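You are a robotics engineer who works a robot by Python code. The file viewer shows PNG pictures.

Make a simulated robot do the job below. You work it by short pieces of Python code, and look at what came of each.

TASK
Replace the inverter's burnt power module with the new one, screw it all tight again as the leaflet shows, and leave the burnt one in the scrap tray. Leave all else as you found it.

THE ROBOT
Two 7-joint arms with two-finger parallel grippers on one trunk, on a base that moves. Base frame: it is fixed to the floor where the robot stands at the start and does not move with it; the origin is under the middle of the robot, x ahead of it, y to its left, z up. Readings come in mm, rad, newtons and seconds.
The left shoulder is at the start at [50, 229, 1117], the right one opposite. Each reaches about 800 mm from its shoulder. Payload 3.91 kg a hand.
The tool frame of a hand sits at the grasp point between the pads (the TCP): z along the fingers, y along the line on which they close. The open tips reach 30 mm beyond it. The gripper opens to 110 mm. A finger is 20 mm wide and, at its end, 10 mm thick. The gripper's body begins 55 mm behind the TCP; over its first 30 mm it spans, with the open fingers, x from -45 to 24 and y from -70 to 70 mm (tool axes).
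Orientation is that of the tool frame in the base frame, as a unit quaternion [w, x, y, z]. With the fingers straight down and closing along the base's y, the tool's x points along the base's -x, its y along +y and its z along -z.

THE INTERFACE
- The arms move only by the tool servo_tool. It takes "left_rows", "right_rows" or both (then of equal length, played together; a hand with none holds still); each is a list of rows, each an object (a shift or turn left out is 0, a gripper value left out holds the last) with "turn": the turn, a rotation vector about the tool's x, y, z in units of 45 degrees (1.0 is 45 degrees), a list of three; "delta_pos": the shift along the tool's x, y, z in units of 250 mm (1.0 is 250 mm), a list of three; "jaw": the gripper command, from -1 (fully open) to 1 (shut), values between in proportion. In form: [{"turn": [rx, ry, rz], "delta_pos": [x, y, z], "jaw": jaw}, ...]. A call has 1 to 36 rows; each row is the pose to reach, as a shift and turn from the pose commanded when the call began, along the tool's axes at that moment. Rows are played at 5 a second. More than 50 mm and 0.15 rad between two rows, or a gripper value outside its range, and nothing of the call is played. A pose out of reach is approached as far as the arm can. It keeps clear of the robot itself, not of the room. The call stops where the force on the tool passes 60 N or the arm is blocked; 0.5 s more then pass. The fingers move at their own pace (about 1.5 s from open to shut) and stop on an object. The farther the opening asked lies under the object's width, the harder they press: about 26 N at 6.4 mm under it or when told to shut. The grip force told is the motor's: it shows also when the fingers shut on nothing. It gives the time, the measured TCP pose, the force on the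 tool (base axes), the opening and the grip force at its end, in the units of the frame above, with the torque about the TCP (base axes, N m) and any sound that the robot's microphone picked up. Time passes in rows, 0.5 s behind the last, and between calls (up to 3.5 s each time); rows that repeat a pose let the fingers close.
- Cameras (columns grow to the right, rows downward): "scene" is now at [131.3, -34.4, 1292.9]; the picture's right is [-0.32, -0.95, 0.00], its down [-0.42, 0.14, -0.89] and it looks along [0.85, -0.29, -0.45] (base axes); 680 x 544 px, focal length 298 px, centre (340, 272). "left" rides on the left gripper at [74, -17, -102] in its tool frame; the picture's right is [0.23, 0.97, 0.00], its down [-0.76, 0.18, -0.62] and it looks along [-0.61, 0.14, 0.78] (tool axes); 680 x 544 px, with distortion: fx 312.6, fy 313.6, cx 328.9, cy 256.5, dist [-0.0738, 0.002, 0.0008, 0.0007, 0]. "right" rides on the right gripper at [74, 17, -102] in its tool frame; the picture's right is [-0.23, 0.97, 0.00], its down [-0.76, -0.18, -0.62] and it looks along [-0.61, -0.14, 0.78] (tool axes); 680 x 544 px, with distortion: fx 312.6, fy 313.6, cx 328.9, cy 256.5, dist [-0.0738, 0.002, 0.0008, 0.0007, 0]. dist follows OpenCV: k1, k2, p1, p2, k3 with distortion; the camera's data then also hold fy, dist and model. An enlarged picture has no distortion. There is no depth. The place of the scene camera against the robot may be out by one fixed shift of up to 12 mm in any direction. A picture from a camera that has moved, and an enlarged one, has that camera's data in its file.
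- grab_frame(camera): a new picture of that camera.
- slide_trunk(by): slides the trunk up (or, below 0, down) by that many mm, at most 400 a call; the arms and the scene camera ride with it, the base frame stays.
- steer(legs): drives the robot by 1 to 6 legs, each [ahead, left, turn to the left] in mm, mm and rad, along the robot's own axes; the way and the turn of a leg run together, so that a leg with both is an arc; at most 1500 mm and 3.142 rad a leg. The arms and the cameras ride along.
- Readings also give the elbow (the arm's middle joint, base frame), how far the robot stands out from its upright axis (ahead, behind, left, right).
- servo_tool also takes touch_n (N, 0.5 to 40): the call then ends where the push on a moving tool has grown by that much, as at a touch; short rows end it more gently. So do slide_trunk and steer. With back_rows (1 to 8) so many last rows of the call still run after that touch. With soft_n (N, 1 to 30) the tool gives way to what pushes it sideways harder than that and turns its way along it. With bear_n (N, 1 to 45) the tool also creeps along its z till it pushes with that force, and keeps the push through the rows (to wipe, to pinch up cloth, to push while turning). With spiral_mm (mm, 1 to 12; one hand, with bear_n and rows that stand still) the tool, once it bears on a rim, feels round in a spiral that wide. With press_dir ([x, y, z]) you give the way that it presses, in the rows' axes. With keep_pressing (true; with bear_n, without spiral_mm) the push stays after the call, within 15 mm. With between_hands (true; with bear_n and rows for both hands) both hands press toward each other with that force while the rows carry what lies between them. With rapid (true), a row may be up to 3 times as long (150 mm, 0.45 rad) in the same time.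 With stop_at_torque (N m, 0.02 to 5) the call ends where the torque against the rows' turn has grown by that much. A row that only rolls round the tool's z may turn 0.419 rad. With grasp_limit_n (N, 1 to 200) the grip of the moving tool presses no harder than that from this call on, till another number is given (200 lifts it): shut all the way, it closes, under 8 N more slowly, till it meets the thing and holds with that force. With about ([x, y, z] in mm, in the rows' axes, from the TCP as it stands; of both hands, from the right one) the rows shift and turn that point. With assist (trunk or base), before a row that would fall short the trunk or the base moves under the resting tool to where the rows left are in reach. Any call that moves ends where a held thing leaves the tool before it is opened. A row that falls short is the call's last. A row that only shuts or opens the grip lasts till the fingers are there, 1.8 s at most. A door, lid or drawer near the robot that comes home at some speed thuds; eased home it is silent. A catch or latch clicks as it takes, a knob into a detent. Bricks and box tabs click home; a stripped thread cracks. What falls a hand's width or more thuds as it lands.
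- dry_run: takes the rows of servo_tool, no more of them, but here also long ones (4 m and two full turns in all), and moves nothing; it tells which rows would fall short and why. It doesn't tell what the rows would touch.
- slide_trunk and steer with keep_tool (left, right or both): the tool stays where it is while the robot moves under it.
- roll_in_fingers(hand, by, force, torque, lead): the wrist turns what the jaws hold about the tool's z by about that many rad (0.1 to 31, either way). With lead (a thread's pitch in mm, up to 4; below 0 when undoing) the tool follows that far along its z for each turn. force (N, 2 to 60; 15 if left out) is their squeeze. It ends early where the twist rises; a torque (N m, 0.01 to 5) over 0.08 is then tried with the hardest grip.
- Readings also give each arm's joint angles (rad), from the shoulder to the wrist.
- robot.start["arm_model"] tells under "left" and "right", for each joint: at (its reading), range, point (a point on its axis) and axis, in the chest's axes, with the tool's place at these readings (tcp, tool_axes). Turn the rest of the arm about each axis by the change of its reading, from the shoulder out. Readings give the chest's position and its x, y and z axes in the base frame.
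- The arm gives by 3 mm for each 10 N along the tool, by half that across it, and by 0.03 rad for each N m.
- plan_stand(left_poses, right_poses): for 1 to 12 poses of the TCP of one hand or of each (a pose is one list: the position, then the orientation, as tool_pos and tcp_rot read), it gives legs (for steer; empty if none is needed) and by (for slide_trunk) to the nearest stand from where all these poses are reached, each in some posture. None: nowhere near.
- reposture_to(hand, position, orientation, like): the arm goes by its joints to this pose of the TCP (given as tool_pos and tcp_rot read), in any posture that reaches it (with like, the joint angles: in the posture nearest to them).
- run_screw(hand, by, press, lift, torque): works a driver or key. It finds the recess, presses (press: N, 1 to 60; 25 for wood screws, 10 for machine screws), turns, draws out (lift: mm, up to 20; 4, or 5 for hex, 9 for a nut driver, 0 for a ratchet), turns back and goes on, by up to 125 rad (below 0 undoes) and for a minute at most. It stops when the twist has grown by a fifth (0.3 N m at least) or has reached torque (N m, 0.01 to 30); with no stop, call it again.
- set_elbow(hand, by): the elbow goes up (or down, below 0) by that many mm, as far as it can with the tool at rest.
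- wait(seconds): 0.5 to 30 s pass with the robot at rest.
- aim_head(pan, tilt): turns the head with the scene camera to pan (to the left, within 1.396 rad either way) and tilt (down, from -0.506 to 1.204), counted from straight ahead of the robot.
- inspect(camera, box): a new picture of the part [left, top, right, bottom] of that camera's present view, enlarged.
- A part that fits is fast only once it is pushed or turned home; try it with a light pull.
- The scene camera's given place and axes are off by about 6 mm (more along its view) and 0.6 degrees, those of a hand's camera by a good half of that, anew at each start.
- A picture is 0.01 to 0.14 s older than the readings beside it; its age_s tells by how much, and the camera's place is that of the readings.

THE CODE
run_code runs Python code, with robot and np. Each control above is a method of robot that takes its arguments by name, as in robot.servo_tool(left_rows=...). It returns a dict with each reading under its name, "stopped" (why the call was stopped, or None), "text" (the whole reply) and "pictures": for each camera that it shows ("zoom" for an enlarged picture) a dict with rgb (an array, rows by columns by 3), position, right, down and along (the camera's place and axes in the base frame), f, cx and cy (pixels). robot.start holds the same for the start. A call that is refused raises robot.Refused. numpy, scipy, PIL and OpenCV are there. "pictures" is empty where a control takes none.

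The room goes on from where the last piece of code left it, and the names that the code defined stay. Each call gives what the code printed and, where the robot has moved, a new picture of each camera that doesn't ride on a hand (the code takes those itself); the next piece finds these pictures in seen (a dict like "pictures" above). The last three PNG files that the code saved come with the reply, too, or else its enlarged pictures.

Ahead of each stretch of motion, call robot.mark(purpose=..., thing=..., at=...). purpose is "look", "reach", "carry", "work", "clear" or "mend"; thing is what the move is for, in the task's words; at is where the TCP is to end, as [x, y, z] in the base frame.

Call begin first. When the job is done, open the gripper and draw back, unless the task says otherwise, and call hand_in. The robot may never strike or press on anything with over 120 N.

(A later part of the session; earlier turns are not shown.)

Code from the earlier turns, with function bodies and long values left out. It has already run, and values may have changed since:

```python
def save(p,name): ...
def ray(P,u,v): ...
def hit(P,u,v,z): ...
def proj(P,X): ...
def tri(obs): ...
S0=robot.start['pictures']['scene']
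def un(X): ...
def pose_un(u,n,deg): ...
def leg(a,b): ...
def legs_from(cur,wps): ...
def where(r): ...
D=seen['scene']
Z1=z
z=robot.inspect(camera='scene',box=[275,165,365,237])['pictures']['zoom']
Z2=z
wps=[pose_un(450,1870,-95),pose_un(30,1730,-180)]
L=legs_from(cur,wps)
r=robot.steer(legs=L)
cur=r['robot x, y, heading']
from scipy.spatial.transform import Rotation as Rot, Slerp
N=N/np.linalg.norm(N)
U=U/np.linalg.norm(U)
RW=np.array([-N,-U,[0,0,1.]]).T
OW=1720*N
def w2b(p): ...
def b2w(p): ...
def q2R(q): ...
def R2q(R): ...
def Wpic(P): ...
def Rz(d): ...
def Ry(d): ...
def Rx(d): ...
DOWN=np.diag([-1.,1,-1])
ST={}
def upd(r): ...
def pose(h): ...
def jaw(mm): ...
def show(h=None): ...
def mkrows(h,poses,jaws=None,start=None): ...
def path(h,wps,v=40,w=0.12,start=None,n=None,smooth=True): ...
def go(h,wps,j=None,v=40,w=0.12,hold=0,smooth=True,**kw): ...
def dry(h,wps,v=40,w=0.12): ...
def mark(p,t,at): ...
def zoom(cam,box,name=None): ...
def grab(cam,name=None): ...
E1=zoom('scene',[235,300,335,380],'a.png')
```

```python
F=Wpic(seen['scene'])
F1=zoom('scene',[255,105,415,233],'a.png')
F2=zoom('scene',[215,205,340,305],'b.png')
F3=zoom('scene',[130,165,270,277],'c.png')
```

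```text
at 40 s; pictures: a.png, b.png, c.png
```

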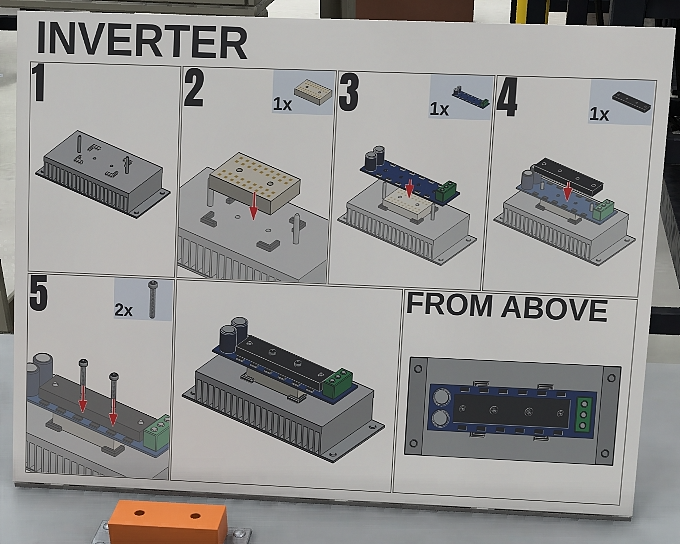

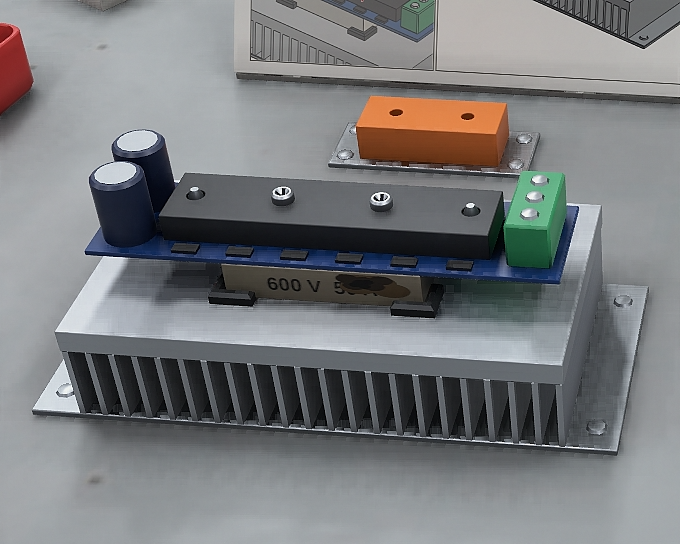

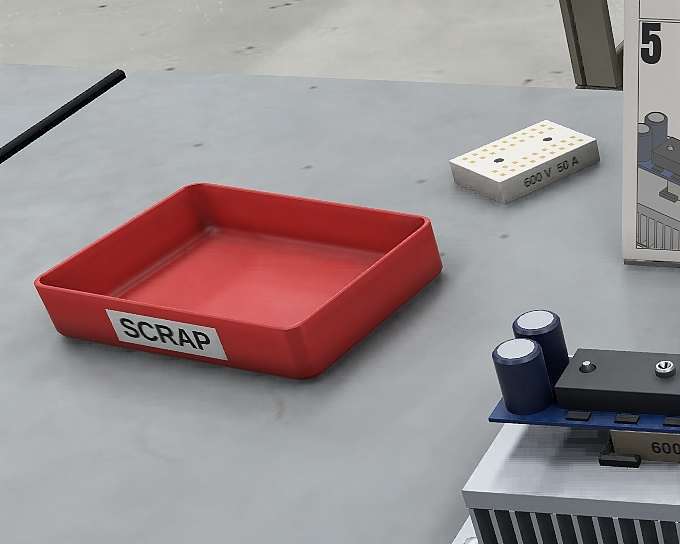

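```python
zoom('scene',[258,115,338,179],'a.png')
zoom('scene',[330,115,410,179],'b.png')
zoom('scene',[255,165,335,229],'c.png');
```

```text
at 40 s; pictures: a.png, b.png, c.png
```

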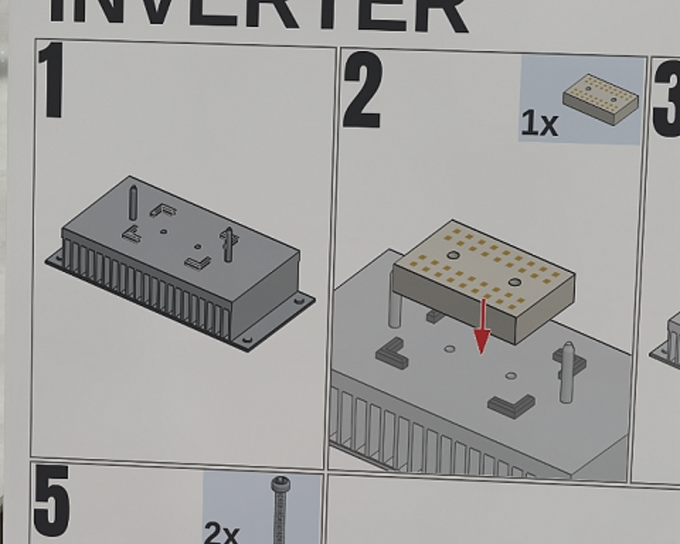

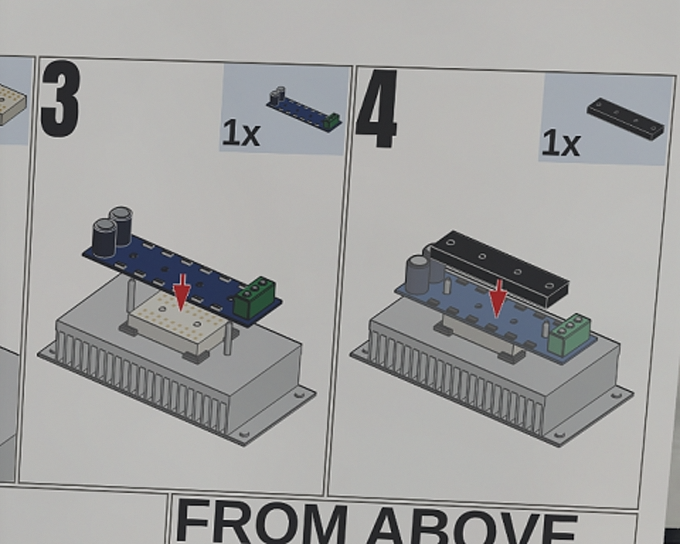

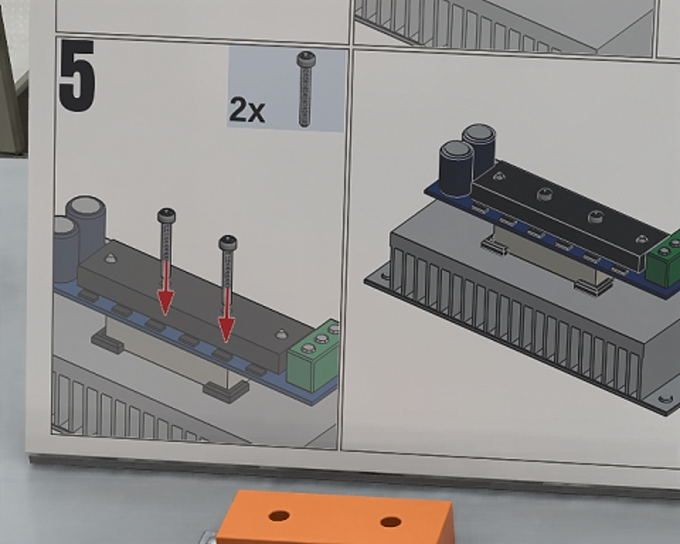

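```python
F4=zoom('scene',[228,215,328,295],'a.png')
F5=zoom('scene',[255,215,305,255],'b.png')
F6=zoom('scene',[410,255,530,351],'c.png')
print({a:b for a,b in F.items() if a!='rgb'})
print(F4['f'],F4['cx'],F4['cy'],F4['along'])
```

```text
{'position': array([ 129.65817931,  -25.07076694, 1269.7       ]), 'right': array([ 0.0973664 , -0.99523293,  0.        ]), 'down': array([-0.62679258, -0.0612789 , -0.7768    ]), 'along': array([ 0.77308703,  0.07559579, -0.6297    ]), 'f': 298.3, 'cx': 340.0, 'cy': 272.0, 'age_s': 0.041}
2028.2 761.6 387.6 [ 0.77308703  0.07559579 -0.6297    ]
at 40 s; pictures: a.png, b.png, c.png
```

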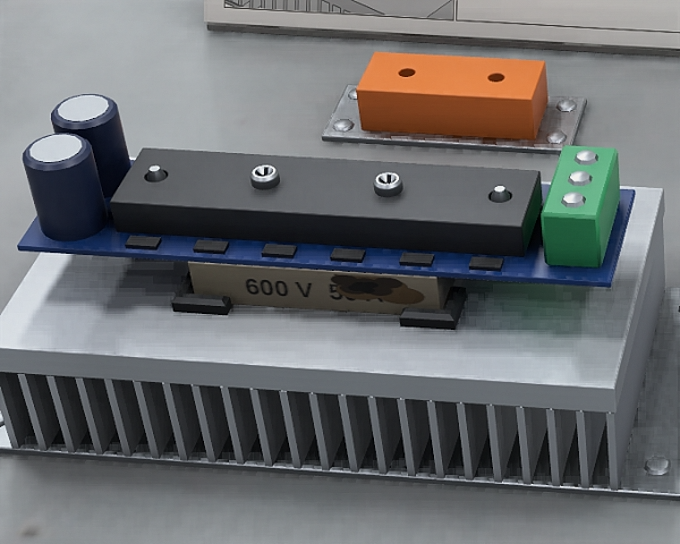

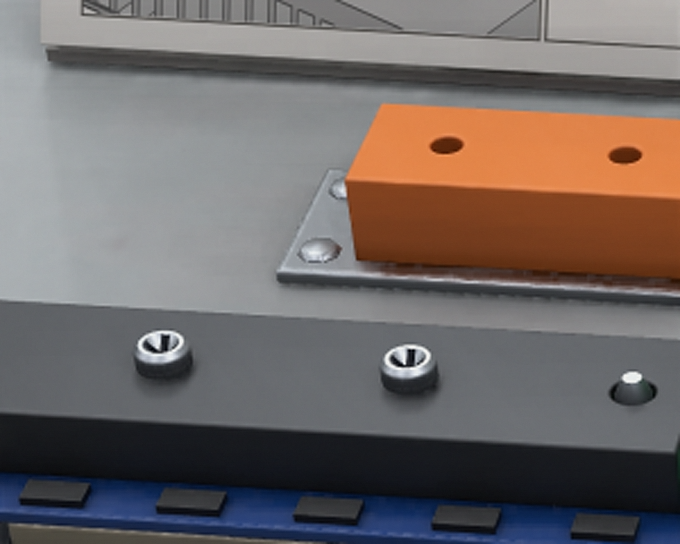

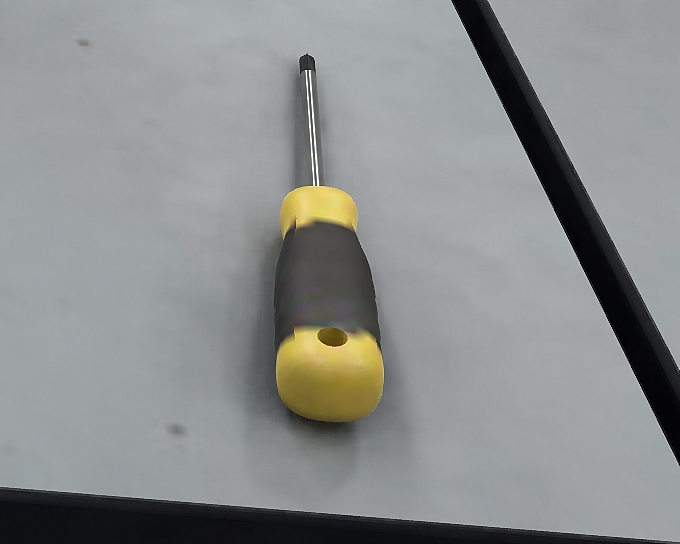

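```python
Z2w=Wpic(Z2);Z1w=Wpic(Z1)
np.set_printoptions(suppress=True,precision=2,linewidth=160)
print('screwL',tri([(F4,264,173),(Z2w,192,172)]))
print('screwR',tri([(F4,387,180),(Z2w,221,183)]))
print('holeL',tri([(F4,407,73),(Z2w,390,223)]))
print('holeR',tri([(F4,496,77),(Z2w,413,232)]))
print('plate FR',tri([(F2,616,452),(Z2w,226,340)]))
print('plate BR',tri([(F2,648,286),(Z2w,365,314)]))
print('plate FL',tri([(F2,33,410),(Z2w,72,260)]))
print('sink FR top',tri([(F2,561,365),(Z2w,206,270)]))
print('sink FL top',tri([(F2,55,333),(Z2w,78,208)]))
print('sink BR top',tri([(F2,601,205),(Z2w,349,248)]))
print('pcb FR',tri([(F4,611,284),(Z2w,246,238)]))
print('pcb FL',tri([(F4,18,247),(Z2w,116,179)]))
print('pcb BR',tri([(F4,634,190),(Z2w,309,224)]))
print('cap1',tri([(F4,55,148),(Z2w,139,141)]))
print('cap2',tri([(F4,84,107),(Z2w,169,136)]))
print('tip',tri([(F6,307,54),(Z2w,637,434)]),tri([(F6,307,54),(E1,166,117),(Z2w,637,434)]))
print('hole',tri([(F6,332,337),(E1,267,433)]))
S0w=Wpic(S0)
print('new mod',tri([(F3,499,160),(S0w,470+254/4.25,240+378/4.25)]),tri([(F3,547,139),(S0w,470+246/4.25,240+415/4.25)]))
```

```text
screwL (array([644.91, 181.16, 923.39]), [0.33, 0.33])
screwR (array([646.96, 142.66, 922.43]), [0.11, 0.11])
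holeL (array([808.06, 180.99, 864.55]), [0.27, 0.27])
holeR (array([805.82, 145.05, 865.83]), [0.51, 0.51])
plate FR (array([593.85,  45.47, 844.93]), [0.65, 0.65])
plate BR (array([702.62,  45.29, 845.18]), [1.0, 1.0])
plate FL (array([591.82, 279.16, 848.01]), [1.18, 1.18])
sink FR top (array([592.16,  64.85, 888.13]), [0.85, 0.85])
sink FL top (array([590.68, 258.89, 890.09]), [0.53, 0.53])
sink BR top (array([702.88,  64.91, 886.54]), [0.82, 0.82])
pcb FR (array([625.47,  69.79, 902.93]), [0.1, 0.1])
pcb FL (array([620.18, 254.41, 907.68]), [0.22, 0.22])
pcb BR (array([674.23,  69.75, 905.34]), [0.0, 0.0])
cap1 (array([634.71, 241.82, 935.29]), [0.26, 0.26])
cap2 (array([658.4 , 241.18, 935.9 ]), [0.02, 0.02])
tip (array([ 705.04, -259.17,  845.21]), [0.88, 0.88]) (array([ 705.6 , -259.96,  846.72]), [1.06, 3.35, 2.51])
hole (array([ 536.43, -227.32,  857.54]), [1.92, 1.92])
new mod (array([969.91, 391.92, 854.41]), [6.71, 6.71]) (array([1004.2 ,  371.99,  854.38]), [6.83, 6.83])
at 40 s; pictures: none, as the robot has not moved
```

```python
AM=robot.start['arm_model']
def fk(h,q,allp=False):
    m=AM[h];T=np.eye(4);pts=[]
    for i in range(7):
        a=np.array(m['axis'][i]);p=np.array(m['point'][i])
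        pts.append(T[:3,:3]@p+T[:3,3])
        R=Rot.from_rotvec(a/np.linalg.norm(a)*(q[i]-m['at'][i])).as_matrix();M=np.eye(4);M[:3,:3]=R;M[:3,3]=p-R@p;T=T@M
    P=T[:3,:3]@np.array(m['tcp'])+T[:3,3];R=T[:3,:3]@np.array(m['tool_axes']).T
    return (P,R,pts) if allp else (P,R)
def chest():
    return b2w(ST['chest position']),RW.T@np.array(ST['chest axes']).T
cp,cR=chest();print(cp,cR)
for h in('left','right'):
    P,R=fk(h,ST[h+'_joint angles']);print(cp+cR@P,pose(h)[0],(cR@R-pose(h)[1]).round(3).ravel())
def P7(p,R): return [float(a) for a in list(w2b(p))+R2q(RW@R)]
for z in (853,857):
  for n,(u,v) in dict(h1=(499,160),h2=(547,139),c1=(449,160),c2=(498,181),c3=(598,139),c4=(546,120)).items(): print(z,n,hit(F3,u,v,z))
for n,(u,v) in dict(t1=(34,283),t2=(296,330),t3=(432,217),t4=(192,183)).items(): print(n,hit(F3,u,v,872))
for n,(u,v) in dict(e1=(0,309),e2=(533,350),st=(259,218),st2=(404,226)).items(): print(n,hit(F,u,v,841))
r=robot.plan_stand(left_poses=[P7([985,380,860],Rz(-30)@DOWN)]);print(r['text'])
r=robot.plan_stand(left_poses=[P7([985,380,860],Rz(-30)@DOWN),P7([647,162,900],Rz(-90)@DOWN),P7([807,162,900],Rz(-90)@DOWN)]);print(r['text'])
```

```text
[   0.99  -34.29 1117.7 ] [[ 1. -0.  0.]
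 [ 0.  1.  0.]
 [ 0.  0.  1.]]
[ 378.65  359.42 1060.77] [ 378.79  358.04 1060.2 ] [-0.  0.  0.  0.  0. -0. -0. -0.  0.]
[ 277.21 -418.19 1087.09] [ 277.64 -418.1  1087.1 ] [-0. -0. -0. -0.  0.  0.  0.  0.  0.]
853 h1 [982.18 402.98 853.  ]
853 h2 [1016.79  382.89  853.  ]
853 c1 [978.97 435.75 853.  ]
853 c2 [952.24 392.04 853.  ]
853 c3 [1020.15  348.58  853.  ]
853 c4 [1046.73  394.39  853.  ]
857 h1 [974.   398.87 857.  ]
857 h2 [1008.28  378.97  857.  ]
857 c1 [970.82 431.33 857.  ]
857 c2 [944.35 388.03 857.  ]
857 c3 [1011.6  345.   857. ]
857 c4 [1037.93  390.37  857.  ]
t1 [769.76 578.44 872.  ]
t2 [737.15 412.56 872.  ]
t3 [865.28 393.86 872.  ]
t4 [893.89 558.13 872.  ]
e1 [474.7  684.86 841.  ]
e2 [ 475.67 -325.87  841.  ]
st [883.59 287.8  841.  ]
st2 [ 878.44 -133.09  841.  ]
legs: [[300.0, 375.0, 0.0], [0.0, 0.0, -1.571]]
by: -200.0
legs: [[300.0, 225.0, 0.0], [0.0, 0.0, -0.262]]
by: 0.0
at 40 s; pictures: scene
```

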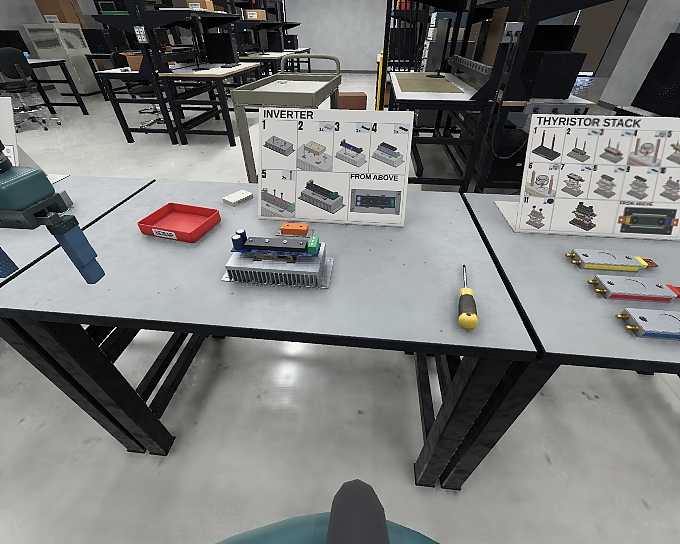

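```python
mark('look','the room under the bench',[380,360,1060])
upd(robot.aim_head(pan=0.1,tilt=1.2));G=grab('scene')
print(G['position'])
GL=grab('left','a.png');GR=grab('right','b.png')
```

```text
[  92.6   -28.53 1226.6 ]
at 41 s; pictures: scene, a.png, b.png
```

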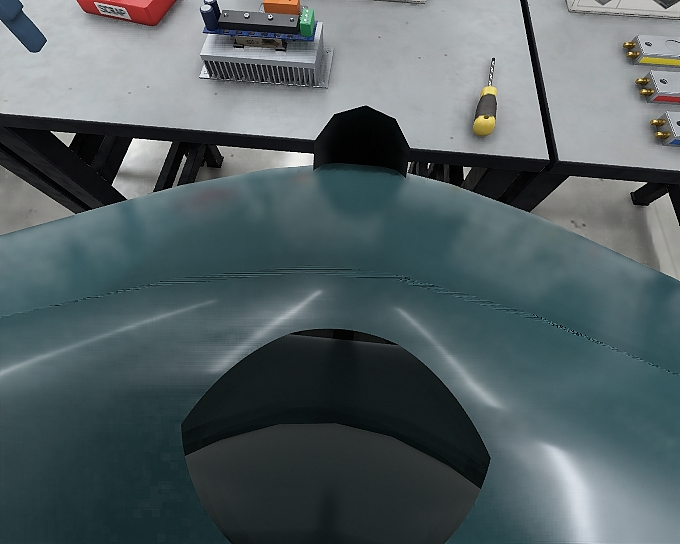

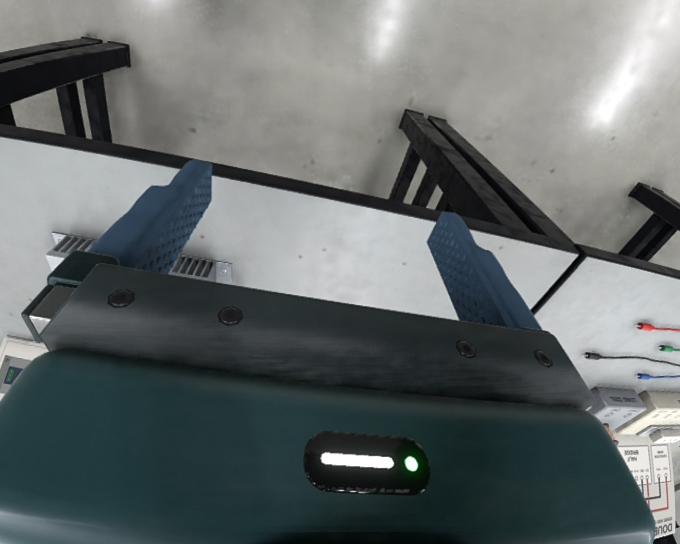

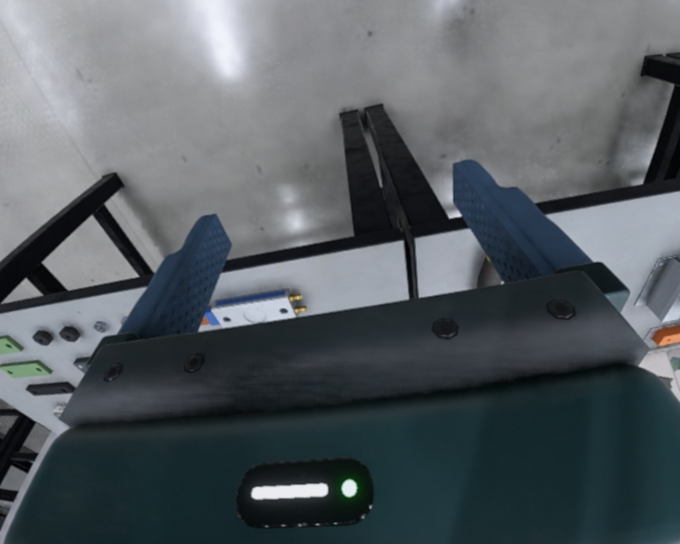

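```python
from scipy.optimize import least_squares
def ik(h,p,R,q0,cp=None,cR=None,wq=2.0):
    if cp is None: cp,cR=chest()
    pl=cR.T@(np.array(p)-cp);Rl=cR.T@R;rg=np.array(AM[h]['range']);q0=np.clip(q0,rg[:,0]+1e-3,rg[:,1]-1e-3)
    def f(q):
        P,Rr=fk(h,q);return np.r_[P-pl,300*Rot.from_matrix(Rl.T@Rr).as_rotvec(),wq*(q-q0)]
    s=least_squares(f,q0,bounds=(rg[:,0],rg[:,1]));e=f(s.x)
    return s.x,np.linalg.norm(e[:6]),cp+cR@fk(h,s.x,True)[2][3]
def track(h,ps,q=None,cp=None,cR=None,every=3):
    q=np.array(ST[h+'_joint angles']) if q is None else q
    for i,(p,R) in enumerate(ps):
        q,e,el=ik(h,p,R,q,cp,cR)
        if every and (i%every==0 or i==len(ps)-1 or e>2): print(i,np.round(p),q.round(2),round(e,1),el.round())
    return q
G6=zoom('scene',[440,45,540,145],'a.png')
for z in(853,857,861):
  print(z,'tip',hit(F6,307,54,z),'collar',hit(F6,319,203,z),'endc',hit(F6,330,385,z),'end',hit(F6,330,421,z))
print(hit(F6,330,513,841),hit(F6,0,488,841),hit(F6,679,540,841))
HOR=np.array([[0,0,1.],[0,-1,0],[1,0,0]])  # columns x=up, y=-y, z=ahead
print(np.linalg.det(HOR))
for mid in (90,-90):
    ps=path('right',[([370,-330,1020],Rz(-5)@Ry(-35)@Rz(mid)@DOWN),([420,-215,940],Rz(-5)@Ry(10)@HOR),([520,-225,857],Rz(-5)@HOR)])
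    print(mid,len(ps));track('right',ps,every=4)
```

```text
853 tip [ 695.93 -255.34  853.  ] collar [ 605.3  -239.76  853.  ] endc [ 516.57 -223.35  853.  ] end [ 501.21 -219.84  853.  ]
857 tip [ 690.5  -253.13  857.  ] collar [ 600.74 -237.7   857.  ] endc [ 512.86 -221.45  857.  ] end [ 497.65 -217.97  857.  ]
861 tip [ 685.06 -250.92  861.  ] collar [ 596.17 -235.64  861.  ] endc [ 509.14 -219.55  861.  ] end [ 494.08 -216.1   861.  ]
[ 474.42 -216.87  841.  ] [ 474.16 -116.24  841.  ] [ 474.48 -320.2   841.  ]
1.0
90 33
0 [ 279. -416. 1086.] [ 0.56  1.65  0.    2.19 -1.18  1.98 -2.49] 0.0 [  56. -572. 1148.]
4 [ 305. -392. 1067.] [ 0.24  1.8   0.21  2.31 -1.29  1.7  -2.82] 0.0 [  53. -564. 1195.]
7 [ 326. -372. 1052.] [-0.46  1.69  0.91  2.41 -1.5   1.72 -3.  ] 3.0 [  85. -569. 1159.]
8 [ 333. -365. 1047.] [-0.66  1.73  1.09  2.45 -1.57  1.69 -3.  ] 15.8 [  99. -567. 1164.]
9 [ 340. -358. 1042.] [-0.03  2.04  0.29  2.5  -1.57  1.27 -3.  ] 26.0 [  74. -537. 1262.]
10 [ 347. -352. 1037.] [ 0.01  2.57 -0.02  2.51 -1.6   0.65 -3.  ] 28.4 [  68. -432. 1378.]
11 [ 354. -345. 1032.] [-0.02  2.57 -0.03  2.51 -1.72  0.59 -3.  ] 27.0 [  78. -433. 1377.]
12 [ 361. -339. 1027.] [-0.05  2.57 -0.04  2.51 -1.86  0.54 -3.  ] 24.9 [  85. -433. 1376.]
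13 [ 368. -332. 1021.] [-0.08  2.57 -0.06  2.51 -2.    0.49 -3.  ] 21.6 [  91. -433. 1375.]
14 [ 372. -324. 1016.] [-0.12  2.57 -0.01  2.51 -2.09  0.53 -3.  ] 18.6 [ 103. -432. 1373.]
15 [ 376. -316. 1010.] [-0.2   2.57  0.06  2.51 -2.15  0.63 -3.  ] 19.6 [ 122. -431. 1370.]
16 [ 379. -308. 1005.] [-0.28  2.57  0.15  2.51 -2.23  0.74 -3.  ] 23.2 [ 143. -430. 1363.]
17 [ 383. -300.  999.] [-0.39  2.57  0.23  2.51 -2.31  0.86 -3.  ] 27.6 [ 168. -428. 1353.]
18 [ 386. -292.  994.] [-0.51  2.57  0.3   2.51 -2.4   1.   -3.  ] 32.5 [ 195. -427. 1339.]
19 [ 390. -284.  988.] [-0.63  2.57  0.35  2.51 -2.52  1.13 -3.  ] 38.5 [ 221. -426. 1320.]
20 [ 393. -276.  983.] [-0.73  2.57  0.35  2.51 -2.67  1.24 -3.  ] 46.8 [ 242. -426. 1301.]
21 [ 397. -268.  977.] [-0.81  2.57  0.31  2.51 -2.84  1.32 -3.  ] 57.9 [ 255. -427. 1286.]
22 [ 400. -261.  972.] [-0.86  2.57  0.33  2.51 -2.86  1.4  -3.  ] 76.0 [ 263. -426. 1275.]
23 [ 404. -253.  966.] [-0.89  2.57  0.36  2.51 -2.86  1.46 -3.  ] 103.8 [ 269. -426. 1268.]
24 [ 407. -245.  961.] [-0.92  2.57  0.37  2.51 -2.86  1.5  -3.  ] 135.6 [ 272. -426. 1263.]
25 [ 411. -237.  955.] [-0.94  2.57  0.38  2.51 -2.86  1.54 -3.  ] 169.2 [ 275. -426. 1259.]
26 [ 414. -229.  949.] [-0.96  2.57  0.38  2.51 -2.86  1.59 -3.  ] 203.7 [ 278. -426. 1254.]
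27 [ 418. -221.  944.] [-0.98  2.57  0.39  2.51 -2.86  1.64 -3.  ] 238.7 [ 281. -426. 1249.]
28 [ 429. -216.  933.] [-1.01  2.57  0.39  2.51 -2.86  1.69 -3.  ] 264.3 [ 285. -426. 1243.]
29 [ 459. -219.  907.] [-1.03  2.57  0.39  2.51 -2.86  1.73 -3.  ] 270.9 [ 287. -426. 1238.]
30 [ 490. -222.  882.] [-1.07  2.57  0.39  2.46 -2.86  1.73 -3.  ] 283.1 [ 292. -425. 1229.]
31 [ 512. -224.  863.] [-1.12  2.57  0.41  2.37 -2.86  1.71 -3.  ] 293.4 [ 297. -425. 1217.]
32 [ 520. -225.  857.] [-1.13  2.57  0.41  2.34 -2.86  1.7  -3.  ] 296.9 [ 298. -425. 1214.]
-90 35
0 [ 279. -417. 1086.] [ 0.67  1.63 -0.1   2.18 -1.17  2.   -2.43] 0.0 [  57. -573. 1142.]
4 [ 302. -395. 1069.] [ 0.74  1.75 -0.27  2.25 -1.18  1.67 -2.07] 0.0 [  33. -569. 1167.]
8 [ 327. -371. 1051.] [ 0.73  1.77 -0.34  2.35 -1.32  1.41 -1.57] 0.0 [  28. -568. 1172.]
12 [ 352. -347. 1033.] [ 0.66  1.61 -0.31  2.46 -1.64  1.41 -0.93] 0.0 [  62. -573. 1134.]
16 [ 374. -322. 1014.] [ 0.67  1.33 -0.37  2.51 -2.    1.57 -0.4 ] 6.9 [ 116. -563. 1067.]
17 [ 377. -314. 1009.] [ 0.61  1.32 -0.35  2.51 -2.05  1.51 -0.3 ] 12.6 [ 114. -562. 1060.]
18 [ 380. -306. 1003.] [ 0.54  1.3  -0.33  2.51 -2.13  1.45 -0.21] 18.3 [ 114. -560. 1050.]
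19 [ 384. -298.  998.] [ 0.48  1.26 -0.32  2.51 -2.21  1.4  -0.11] 23.7 [ 114. -557. 1038.]
20 [ 387. -290.  992.] [ 0.42  1.22 -0.31  2.51 -2.32  1.36 -0.02] 28.7 [ 115. -552. 1022.]
21 [ 391. -283.  987.] [ 0.36  1.16 -0.31  2.51 -2.44  1.33  0.08] 32.8 [ 115. -544. 1002.]
22 [ 394. -275.  982.] [ 0.3   1.08 -0.32  2.51 -2.58  1.31  0.16] 35.6 [ 114. -533.  978.]
23 [ 397. -267.  976.] [ 0.23  0.98 -0.33  2.51 -2.75  1.29  0.23] 36.7 [ 110. -517.  948.]
24 [ 401. -259.  971.] [ 0.13  0.82 -0.26  2.51 -2.86  1.29  0.21] 36.2 [  98. -486.  906.]
25 [ 404. -251.  965.] [-0.07  0.02  0.14  2.51 -2.86  1.29 -0.56] 39.8 [  49. -272.  807.]
26 [ 408. -243.  960.] [-0.14 -0.4   0.23  2.51 -2.86  1.15 -0.9 ] 36.5 [  29. -146.  831.]
27 [ 411. -236.  954.] [-0.23 -0.4   0.17  2.51 -2.86  1.   -0.81] 34.0 [   3. -145.  834.]
28 [ 414. -228.  949.] [-0.31 -0.4   0.12  2.51 -2.86  0.87 -0.72] 34.8 [ -18. -144.  839.]
29 [ 418. -220.  943.] [-0.37 -0.4   0.07  2.48 -2.86  0.73 -0.64] 39.2 [ -34. -144.  844.]
30 [ 431. -216.  931.] [-0.37 -0.4   0.05  2.39 -2.86  0.58 -0.6 ] 37.8 [ -34. -143.  844.]
31 [ 461. -219.  906.] [-0.29 -0.4   0.06  2.23 -2.86  0.46 -0.62] 24.7 [ -11. -143.  838.]
32 [ 491. -222.  881.] [-0.2  -0.4   0.08  2.07 -2.86  0.33 -0.64] 10.4 [  13. -144.  834.]
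34 [ 520. -225.  857.] [-0.12 -0.37  0.1   1.91 -2.85  0.2  -0.64] 0.0 [  37. -153.  828.]
at 41 s; pictures: a.png
```

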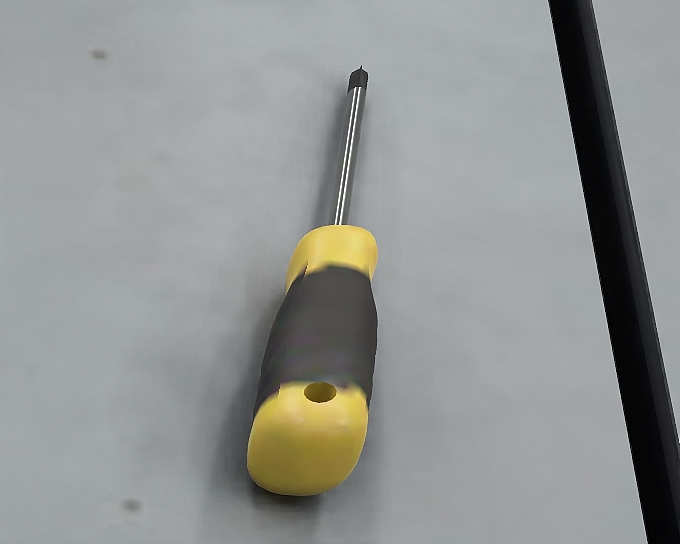

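```python
cp,cR=chest()
for q4 in (2.3,2.4,2.51):
    q=np.array(ST['right_joint angles']);q[3]=q4;pts=fk('right',q,True)[2];print(q4,np.linalg.norm(pts[5]-pts[1]))
def wr(wp,R): return (np.array(wp,float)+190*R[:,2],R)
FW=Rz(180)@DOWN
def pit(a,yaw=0): return Rz(yaw)@Ry(-a)@FW    # a=0 down, a=90 ahead; tool x away/up
print(pit(90).round(2))
ps=path('right',[wr([330,-420,1150],Rz(0)@Ry(-15)@Rz(-90)@DOWN),wr([300,-330,1030],pit(55,-5)),wr([255,-195,905],pit(82,-6)),([520,-223,857],pit(90,-6))])
print(len(ps));qg=track('right',ps,every=3)
r=robot.dry_run(right_rows=mkrows('right',ps[:36]));print(r['text'])
```

```text
2.3 285.8253252357974
2.4 258.4822312945642
2.51 227.66767600092953
[[ 0. -0.  1.]
 [-0. -1.  0.]
 [ 1. -0. -0.]]
36
0 [ 280. -418. 1085.] [ 0.67  1.63 -0.1   2.18 -1.18  2.   -2.44] 0.0 [  57. -573. 1143.]
3 [ 301. -419. 1060.] [ 0.67  1.71 -0.24  2.18 -1.22  1.79 -2.19] 0.0 [  43. -571. 1159.]
6 [ 323. -419. 1033.] [ 0.63  1.72 -0.33  2.18 -1.31  1.63 -1.87] 0.0 [  43. -571. 1161.]
9 [ 346. -419. 1005.] [ 0.58  1.69 -0.37  2.18 -1.42  1.51 -1.52] 0.0 [  51. -572. 1152.]
12 [ 369. -420.  978.] [ 0.54  1.61 -0.4   2.17 -1.58  1.46 -1.13] 0.0 [  66. -573. 1130.]
15 [ 388. -411.  961.] [ 0.51  1.6  -0.44  2.18 -1.66  1.3  -0.78] 0.0 [  67. -573. 1128.]
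18 [ 403. -396.  952.] [ 0.48  1.65 -0.52  2.23 -1.74  1.05 -0.4 ] 0.0 [  60. -573. 1139.]
21 [ 419. -380.  943.] [ 0.46  1.64 -0.59  2.28 -1.99  0.89  0.09] 0.0 [  62. -573. 1133.]
24 [ 434. -364.  933.] [ 0.43  1.54 -0.63  2.33 -2.36  0.89  0.64] 0.0 [  75. -573. 1106.]
27 [ 450. -349.  924.] [ 0.37  1.36 -0.62  2.35 -2.7   1.06  1.09] 0.0 [  95. -564. 1052.]
29 [ 452. -311.  910.] [-0.03  0.75 -0.08  2.37 -2.86  1.21  0.66] 30.9 [  65. -474.  890.]
30 [ 449. -278.  900.] [-0.14 -0.4   0.32  2.36 -2.86  0.97 -0.58] 32.1 [  28. -148.  830.]
31 [ 445. -246.  889.] [-0.29 -0.4   0.17  2.3  -2.86  0.67 -0.59] 29.6 [ -12. -145.  837.]
32 [ 444. -215.  878.] [-0.38 -0.4   0.04  2.22 -2.86  0.38 -0.62] 24.5 [ -36. -143.  845.]
33 [ 482. -219.  868.] [-0.25 -0.4   0.07  2.06 -2.86  0.29 -0.64] 13.0 [   1. -144.  836.]
34 [ 511. -222.  860.] [-0.15 -0.4   0.1   1.94 -2.86  0.22 -0.65] 3.1 [  28. -144.  832.]
35 [ 520. -223.  857.] [-0.12 -0.4   0.1   1.9  -2.86  0.19 -0.66] 0.0 [  37. -145.  831.]
right hand would fall short: row 29, 30, 31, 32, 33, 34, 35, 36 (row 29: joint 3, 7 at its end (1 is at the shoulder); short by 2.0 mm and 1.815 rad; another posture of the arm reaches the last pose; with assist the robot looks for a place from which the rows are in reach)
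at 41 s; pictures: scene
```

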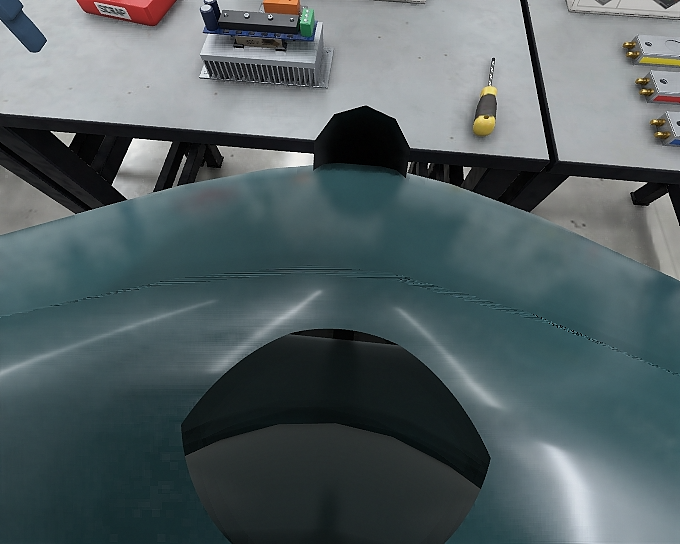

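```python
qg,e,el=ik('right',[518,-222,857],pit(90,-7),np.array([0.2,0.7,-0.3,1.9,-0.6,-0.7,-1.7]));print(qg,e,el)
pre=([455,-213,925],pit(85,-7))
qp,e,el=ik('right',*pre,qg);print(qp,e,el)
q0=np.array(ST['right_joint angles'])
for t in np.linspace(0,1,11):
    P,R,pts=fk('right',q0+(qp-q0)*t,True);print(round(t,1),(cp+cR@P).round(),(cR@R)[:,2],(cp+cR@pts[5]).round())
track('right',path('right',[([465,-215,860],pit(90,-7)),([518,-222,857],pit(90,-7))],start=pre),q=qp,every=1);
```

```text
[ 0.09  0.43 -0.61  1.9  -1.03 -0.82 -1.76] 0.01600014540711612 [  93.09 -383.21  834.25]
[ 0.05  0.51 -0.64  2.29 -0.77 -1.09 -2.07] 0.020149938551530175 [  80.23 -403.21  841.92]
0.0 [ 277. -418. 1087.] [-0.  0. -1.] [ 277. -418. 1277.]
0.1 [ 317. -352. 1055.] [ 0.08  0.31 -0.95] [ 302. -412. 1235.]
0.2 [ 346. -285. 1042.] [ 0.13  0.61 -0.78] [ 321. -400. 1191.]
0.3 [ 369. -228. 1045.] [ 0.19  0.82 -0.54] [ 334. -384. 1147.]
0.4 [ 391. -187. 1058.] [ 0.27  0.93 -0.24] [ 340. -363. 1104.]
0.5 [ 414. -165. 1071.] [0.39 0.92 0.04] [ 339. -339. 1064.]
0.6 [ 439. -162. 1076.] [0.56 0.79 0.25] [ 333. -312. 1028.]
0.7 [ 461. -172. 1064.] [0.73 0.59 0.35] [ 322. -283.  998.]
0.8 [ 475. -188. 1032.] [0.89 0.34 0.32] [ 307. -252.  972.]
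0.9 [ 475. -204.  984.] [0.98 0.09 0.16] [ 288. -221.  954.]
1.0 [ 455. -213.  925.] [ 0.99 -0.12 -0.09] [ 267. -190.  942.]
0 [ 457. -213.  915.] [ 0.03  0.51 -0.64  2.26 -0.82 -1.06 -2.03] 0.0 [  76. -403.  842.]
1 [ 461. -214.  886.] [-0.01  0.5  -0.66  2.16 -0.96 -0.97 -1.88] 0.0 [  65. -403.  840.]
2 [ 479. -217.  859.] [ 0.01  0.49 -0.66  2.02 -1.08 -0.9  -1.74] 0.0 [  70. -397.  838.]
3 [ 508. -221.  858.] [ 0.09  0.47 -0.65  1.93 -1.04 -0.86 -1.74] 0.0 [  91. -392.  838.]
4 [ 518. -222.  857.] [ 0.11  0.46 -0.65  1.9  -1.02 -0.85 -1.73] 0.0 [  99. -390.  838.]
at 41 s; pictures: none, as the robot has not moved
```

```python
mark('reach','the screwdriver',pre[0])
r=upd(robot.reposture_to(hand='right',position=P7(*pre)[:3],orientation=P7(*pre)[3:],like=[float(a) for a in qp]));show('right')
upd(robot.aim_head(pan=-0.2,tilt=0.68))
R1=grab('right','a.png');R1z=zoom('right',[220,60,460,252],'b.png');H=grab('scene');pose_R1=pose('right')
```

```text
right p [ 454.3 -213.1  924.9] z [ 0.99 -0.12 -0.09] x [ 0.09 -0.01  1.  ] F [ 0.1  0.3 -0.3] T [-0.02  0.02 -0.01] w 110.3 gf 0.0 q [0.695, 0.845, -1.363, 2.297, -0.641, -1.506, -1.592] el [ 196. -480.  947.]
stopped: None | t 46.3 | []
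at 48 s; pictures: scene, a.png, b.png
```

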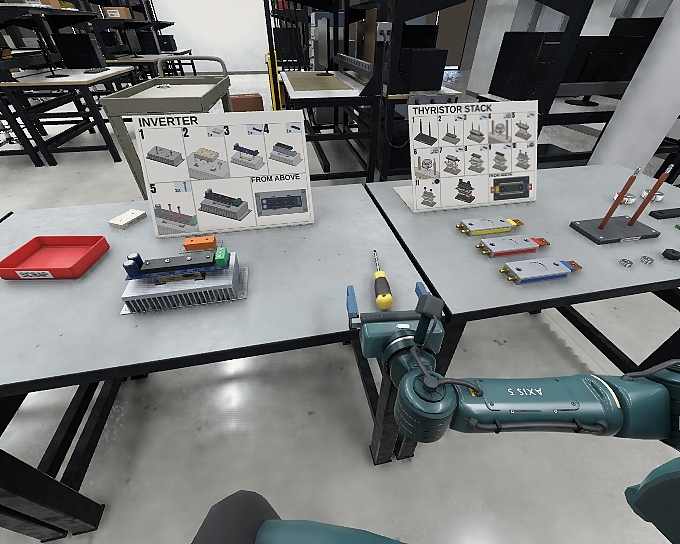

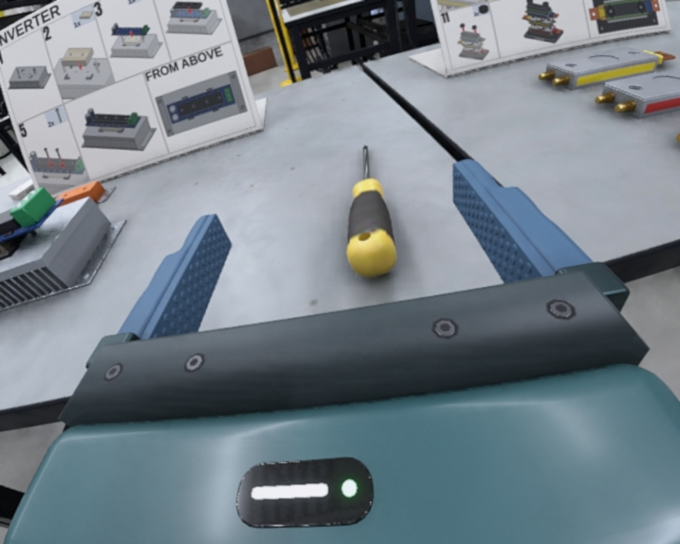

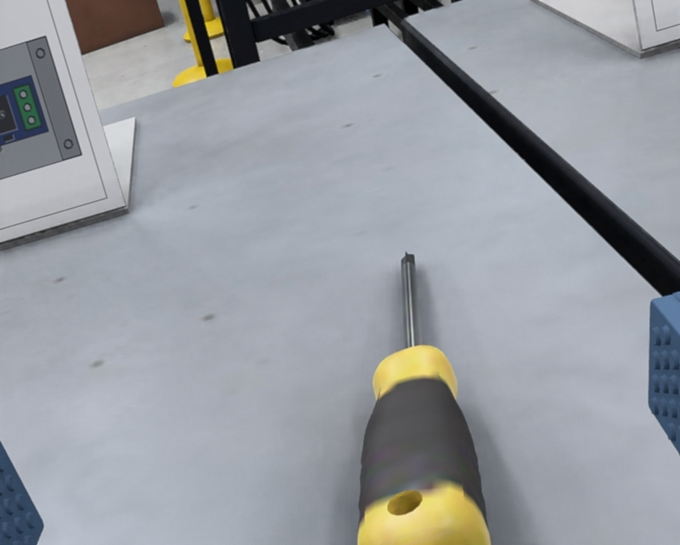

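```python
R1y=zoom('right',[290,170,450,320],'a.png')
H6=zoom('scene',[335,240,445,328],'b.png')
print('hole',tri([(R1z,404,502),(F6,332,337)]),tri([(R1z,404,502),(G6,319,392)]))
print('tip',tri([(R1z,407,252),(F6,307,54)]))
print('spot',tri([(R1,313,302),(F6,177,430)]),tri([(R1z,208,317),(F6,83,42)]))
p,R=pose('right')
for y in(-55,55):
  for x in(-10,10): print(x,y,proj(R1,p+R@[x,y,30]))
R1f=zoom('right',[170,140,520,290],'c.png')
```

```text
hole (array([ 552.46, -236.08,  840.09]), [1.22, 1.22]) (array([ 551.12, -236.25,  842.76]), [0.0, 0.0])
tip (array([ 734.91, -274.55,  828.45]), [5.17, 5.17])
spot (array([ 521.22, -182.97,  818.11]), [1.48, 1.48]) (array([ 738.78, -178.52,  824.12]), [3.1, 3.1])
-10 -55 [232.61 245.81]
10 -55 [216.03 213.86]
-10 55 [446.5 203.6]
10 55 [446.15 164.62]
at 48 s; pictures: a.png, b.png, c.png
```

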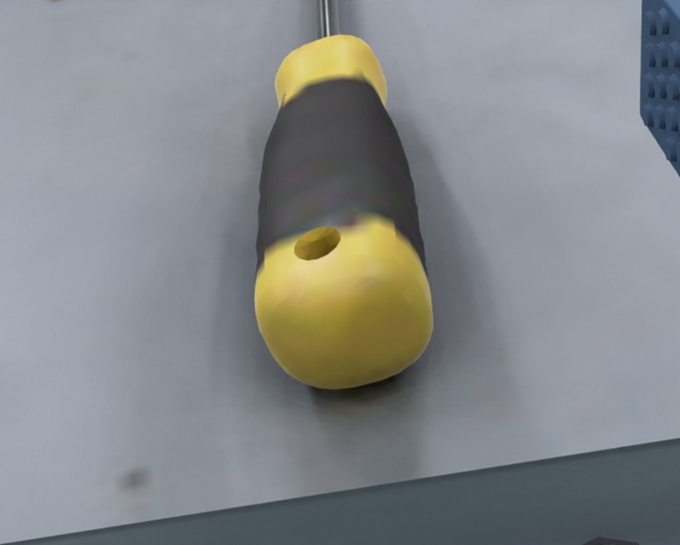

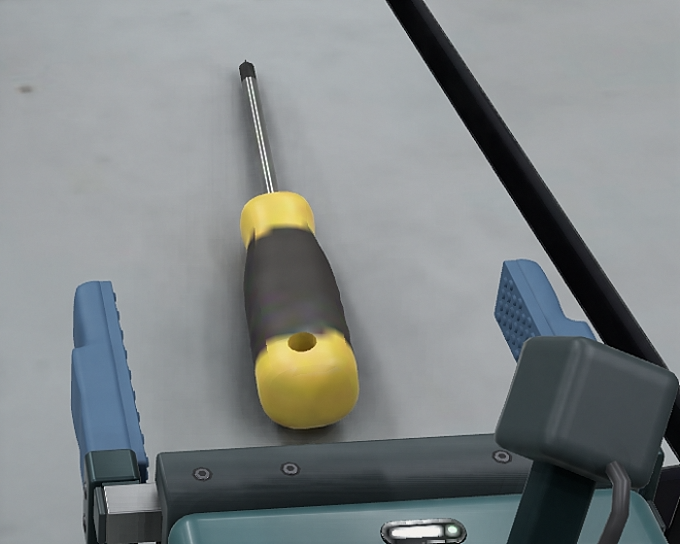

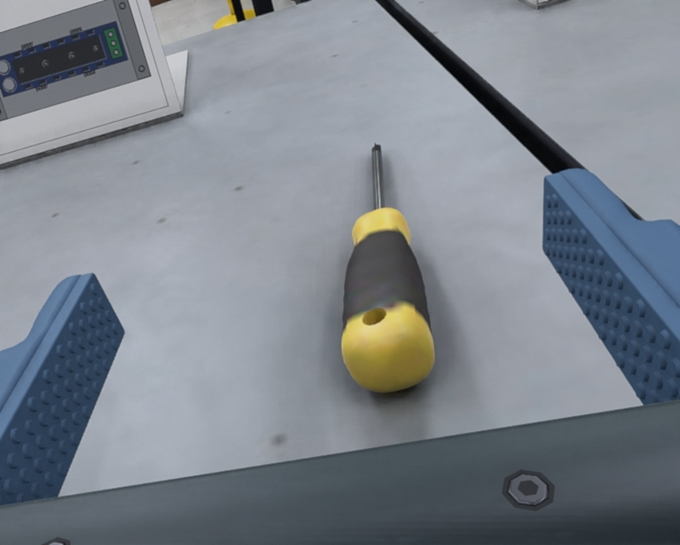

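```python
R1s=zoom('right',[0,150,200,310],'c.png')
Hs=zoom('scene',[115,225,255,337])
mark('reach','the screwdriver',[462,-215,864])
go('right',[([462,-215,864],pit(90,-8))],j=jaw(62),v=25);show('right')
R2=grab('right');R2y=zoom('right',[240,90,460,266],'a.png');pose_R2=pose('right');w_R2=ST['right_grip_width']
H7=zoom('scene',[335,240,445,328],'b.png')
```

```text
right p [ 460.8 -217.4  862.1] z [ 0.99 -0.14 -0.01] x [0.01 0.   1.  ] F [ 0.2 -0.5  0.4] T [ 0.02 -0.01  0.07] w 62.5 gf 0.0 q [0.62, 0.794, -1.45, 2.077, -0.871, -1.457, -1.407] el [ 189. -471.  929.]
stopped: None | t 49.0 | ["right joints allow a turn about the tool's z of: [5.061, -2.269]"]
at 49 s; pictures: scene, c.png, a.png, b.png
```

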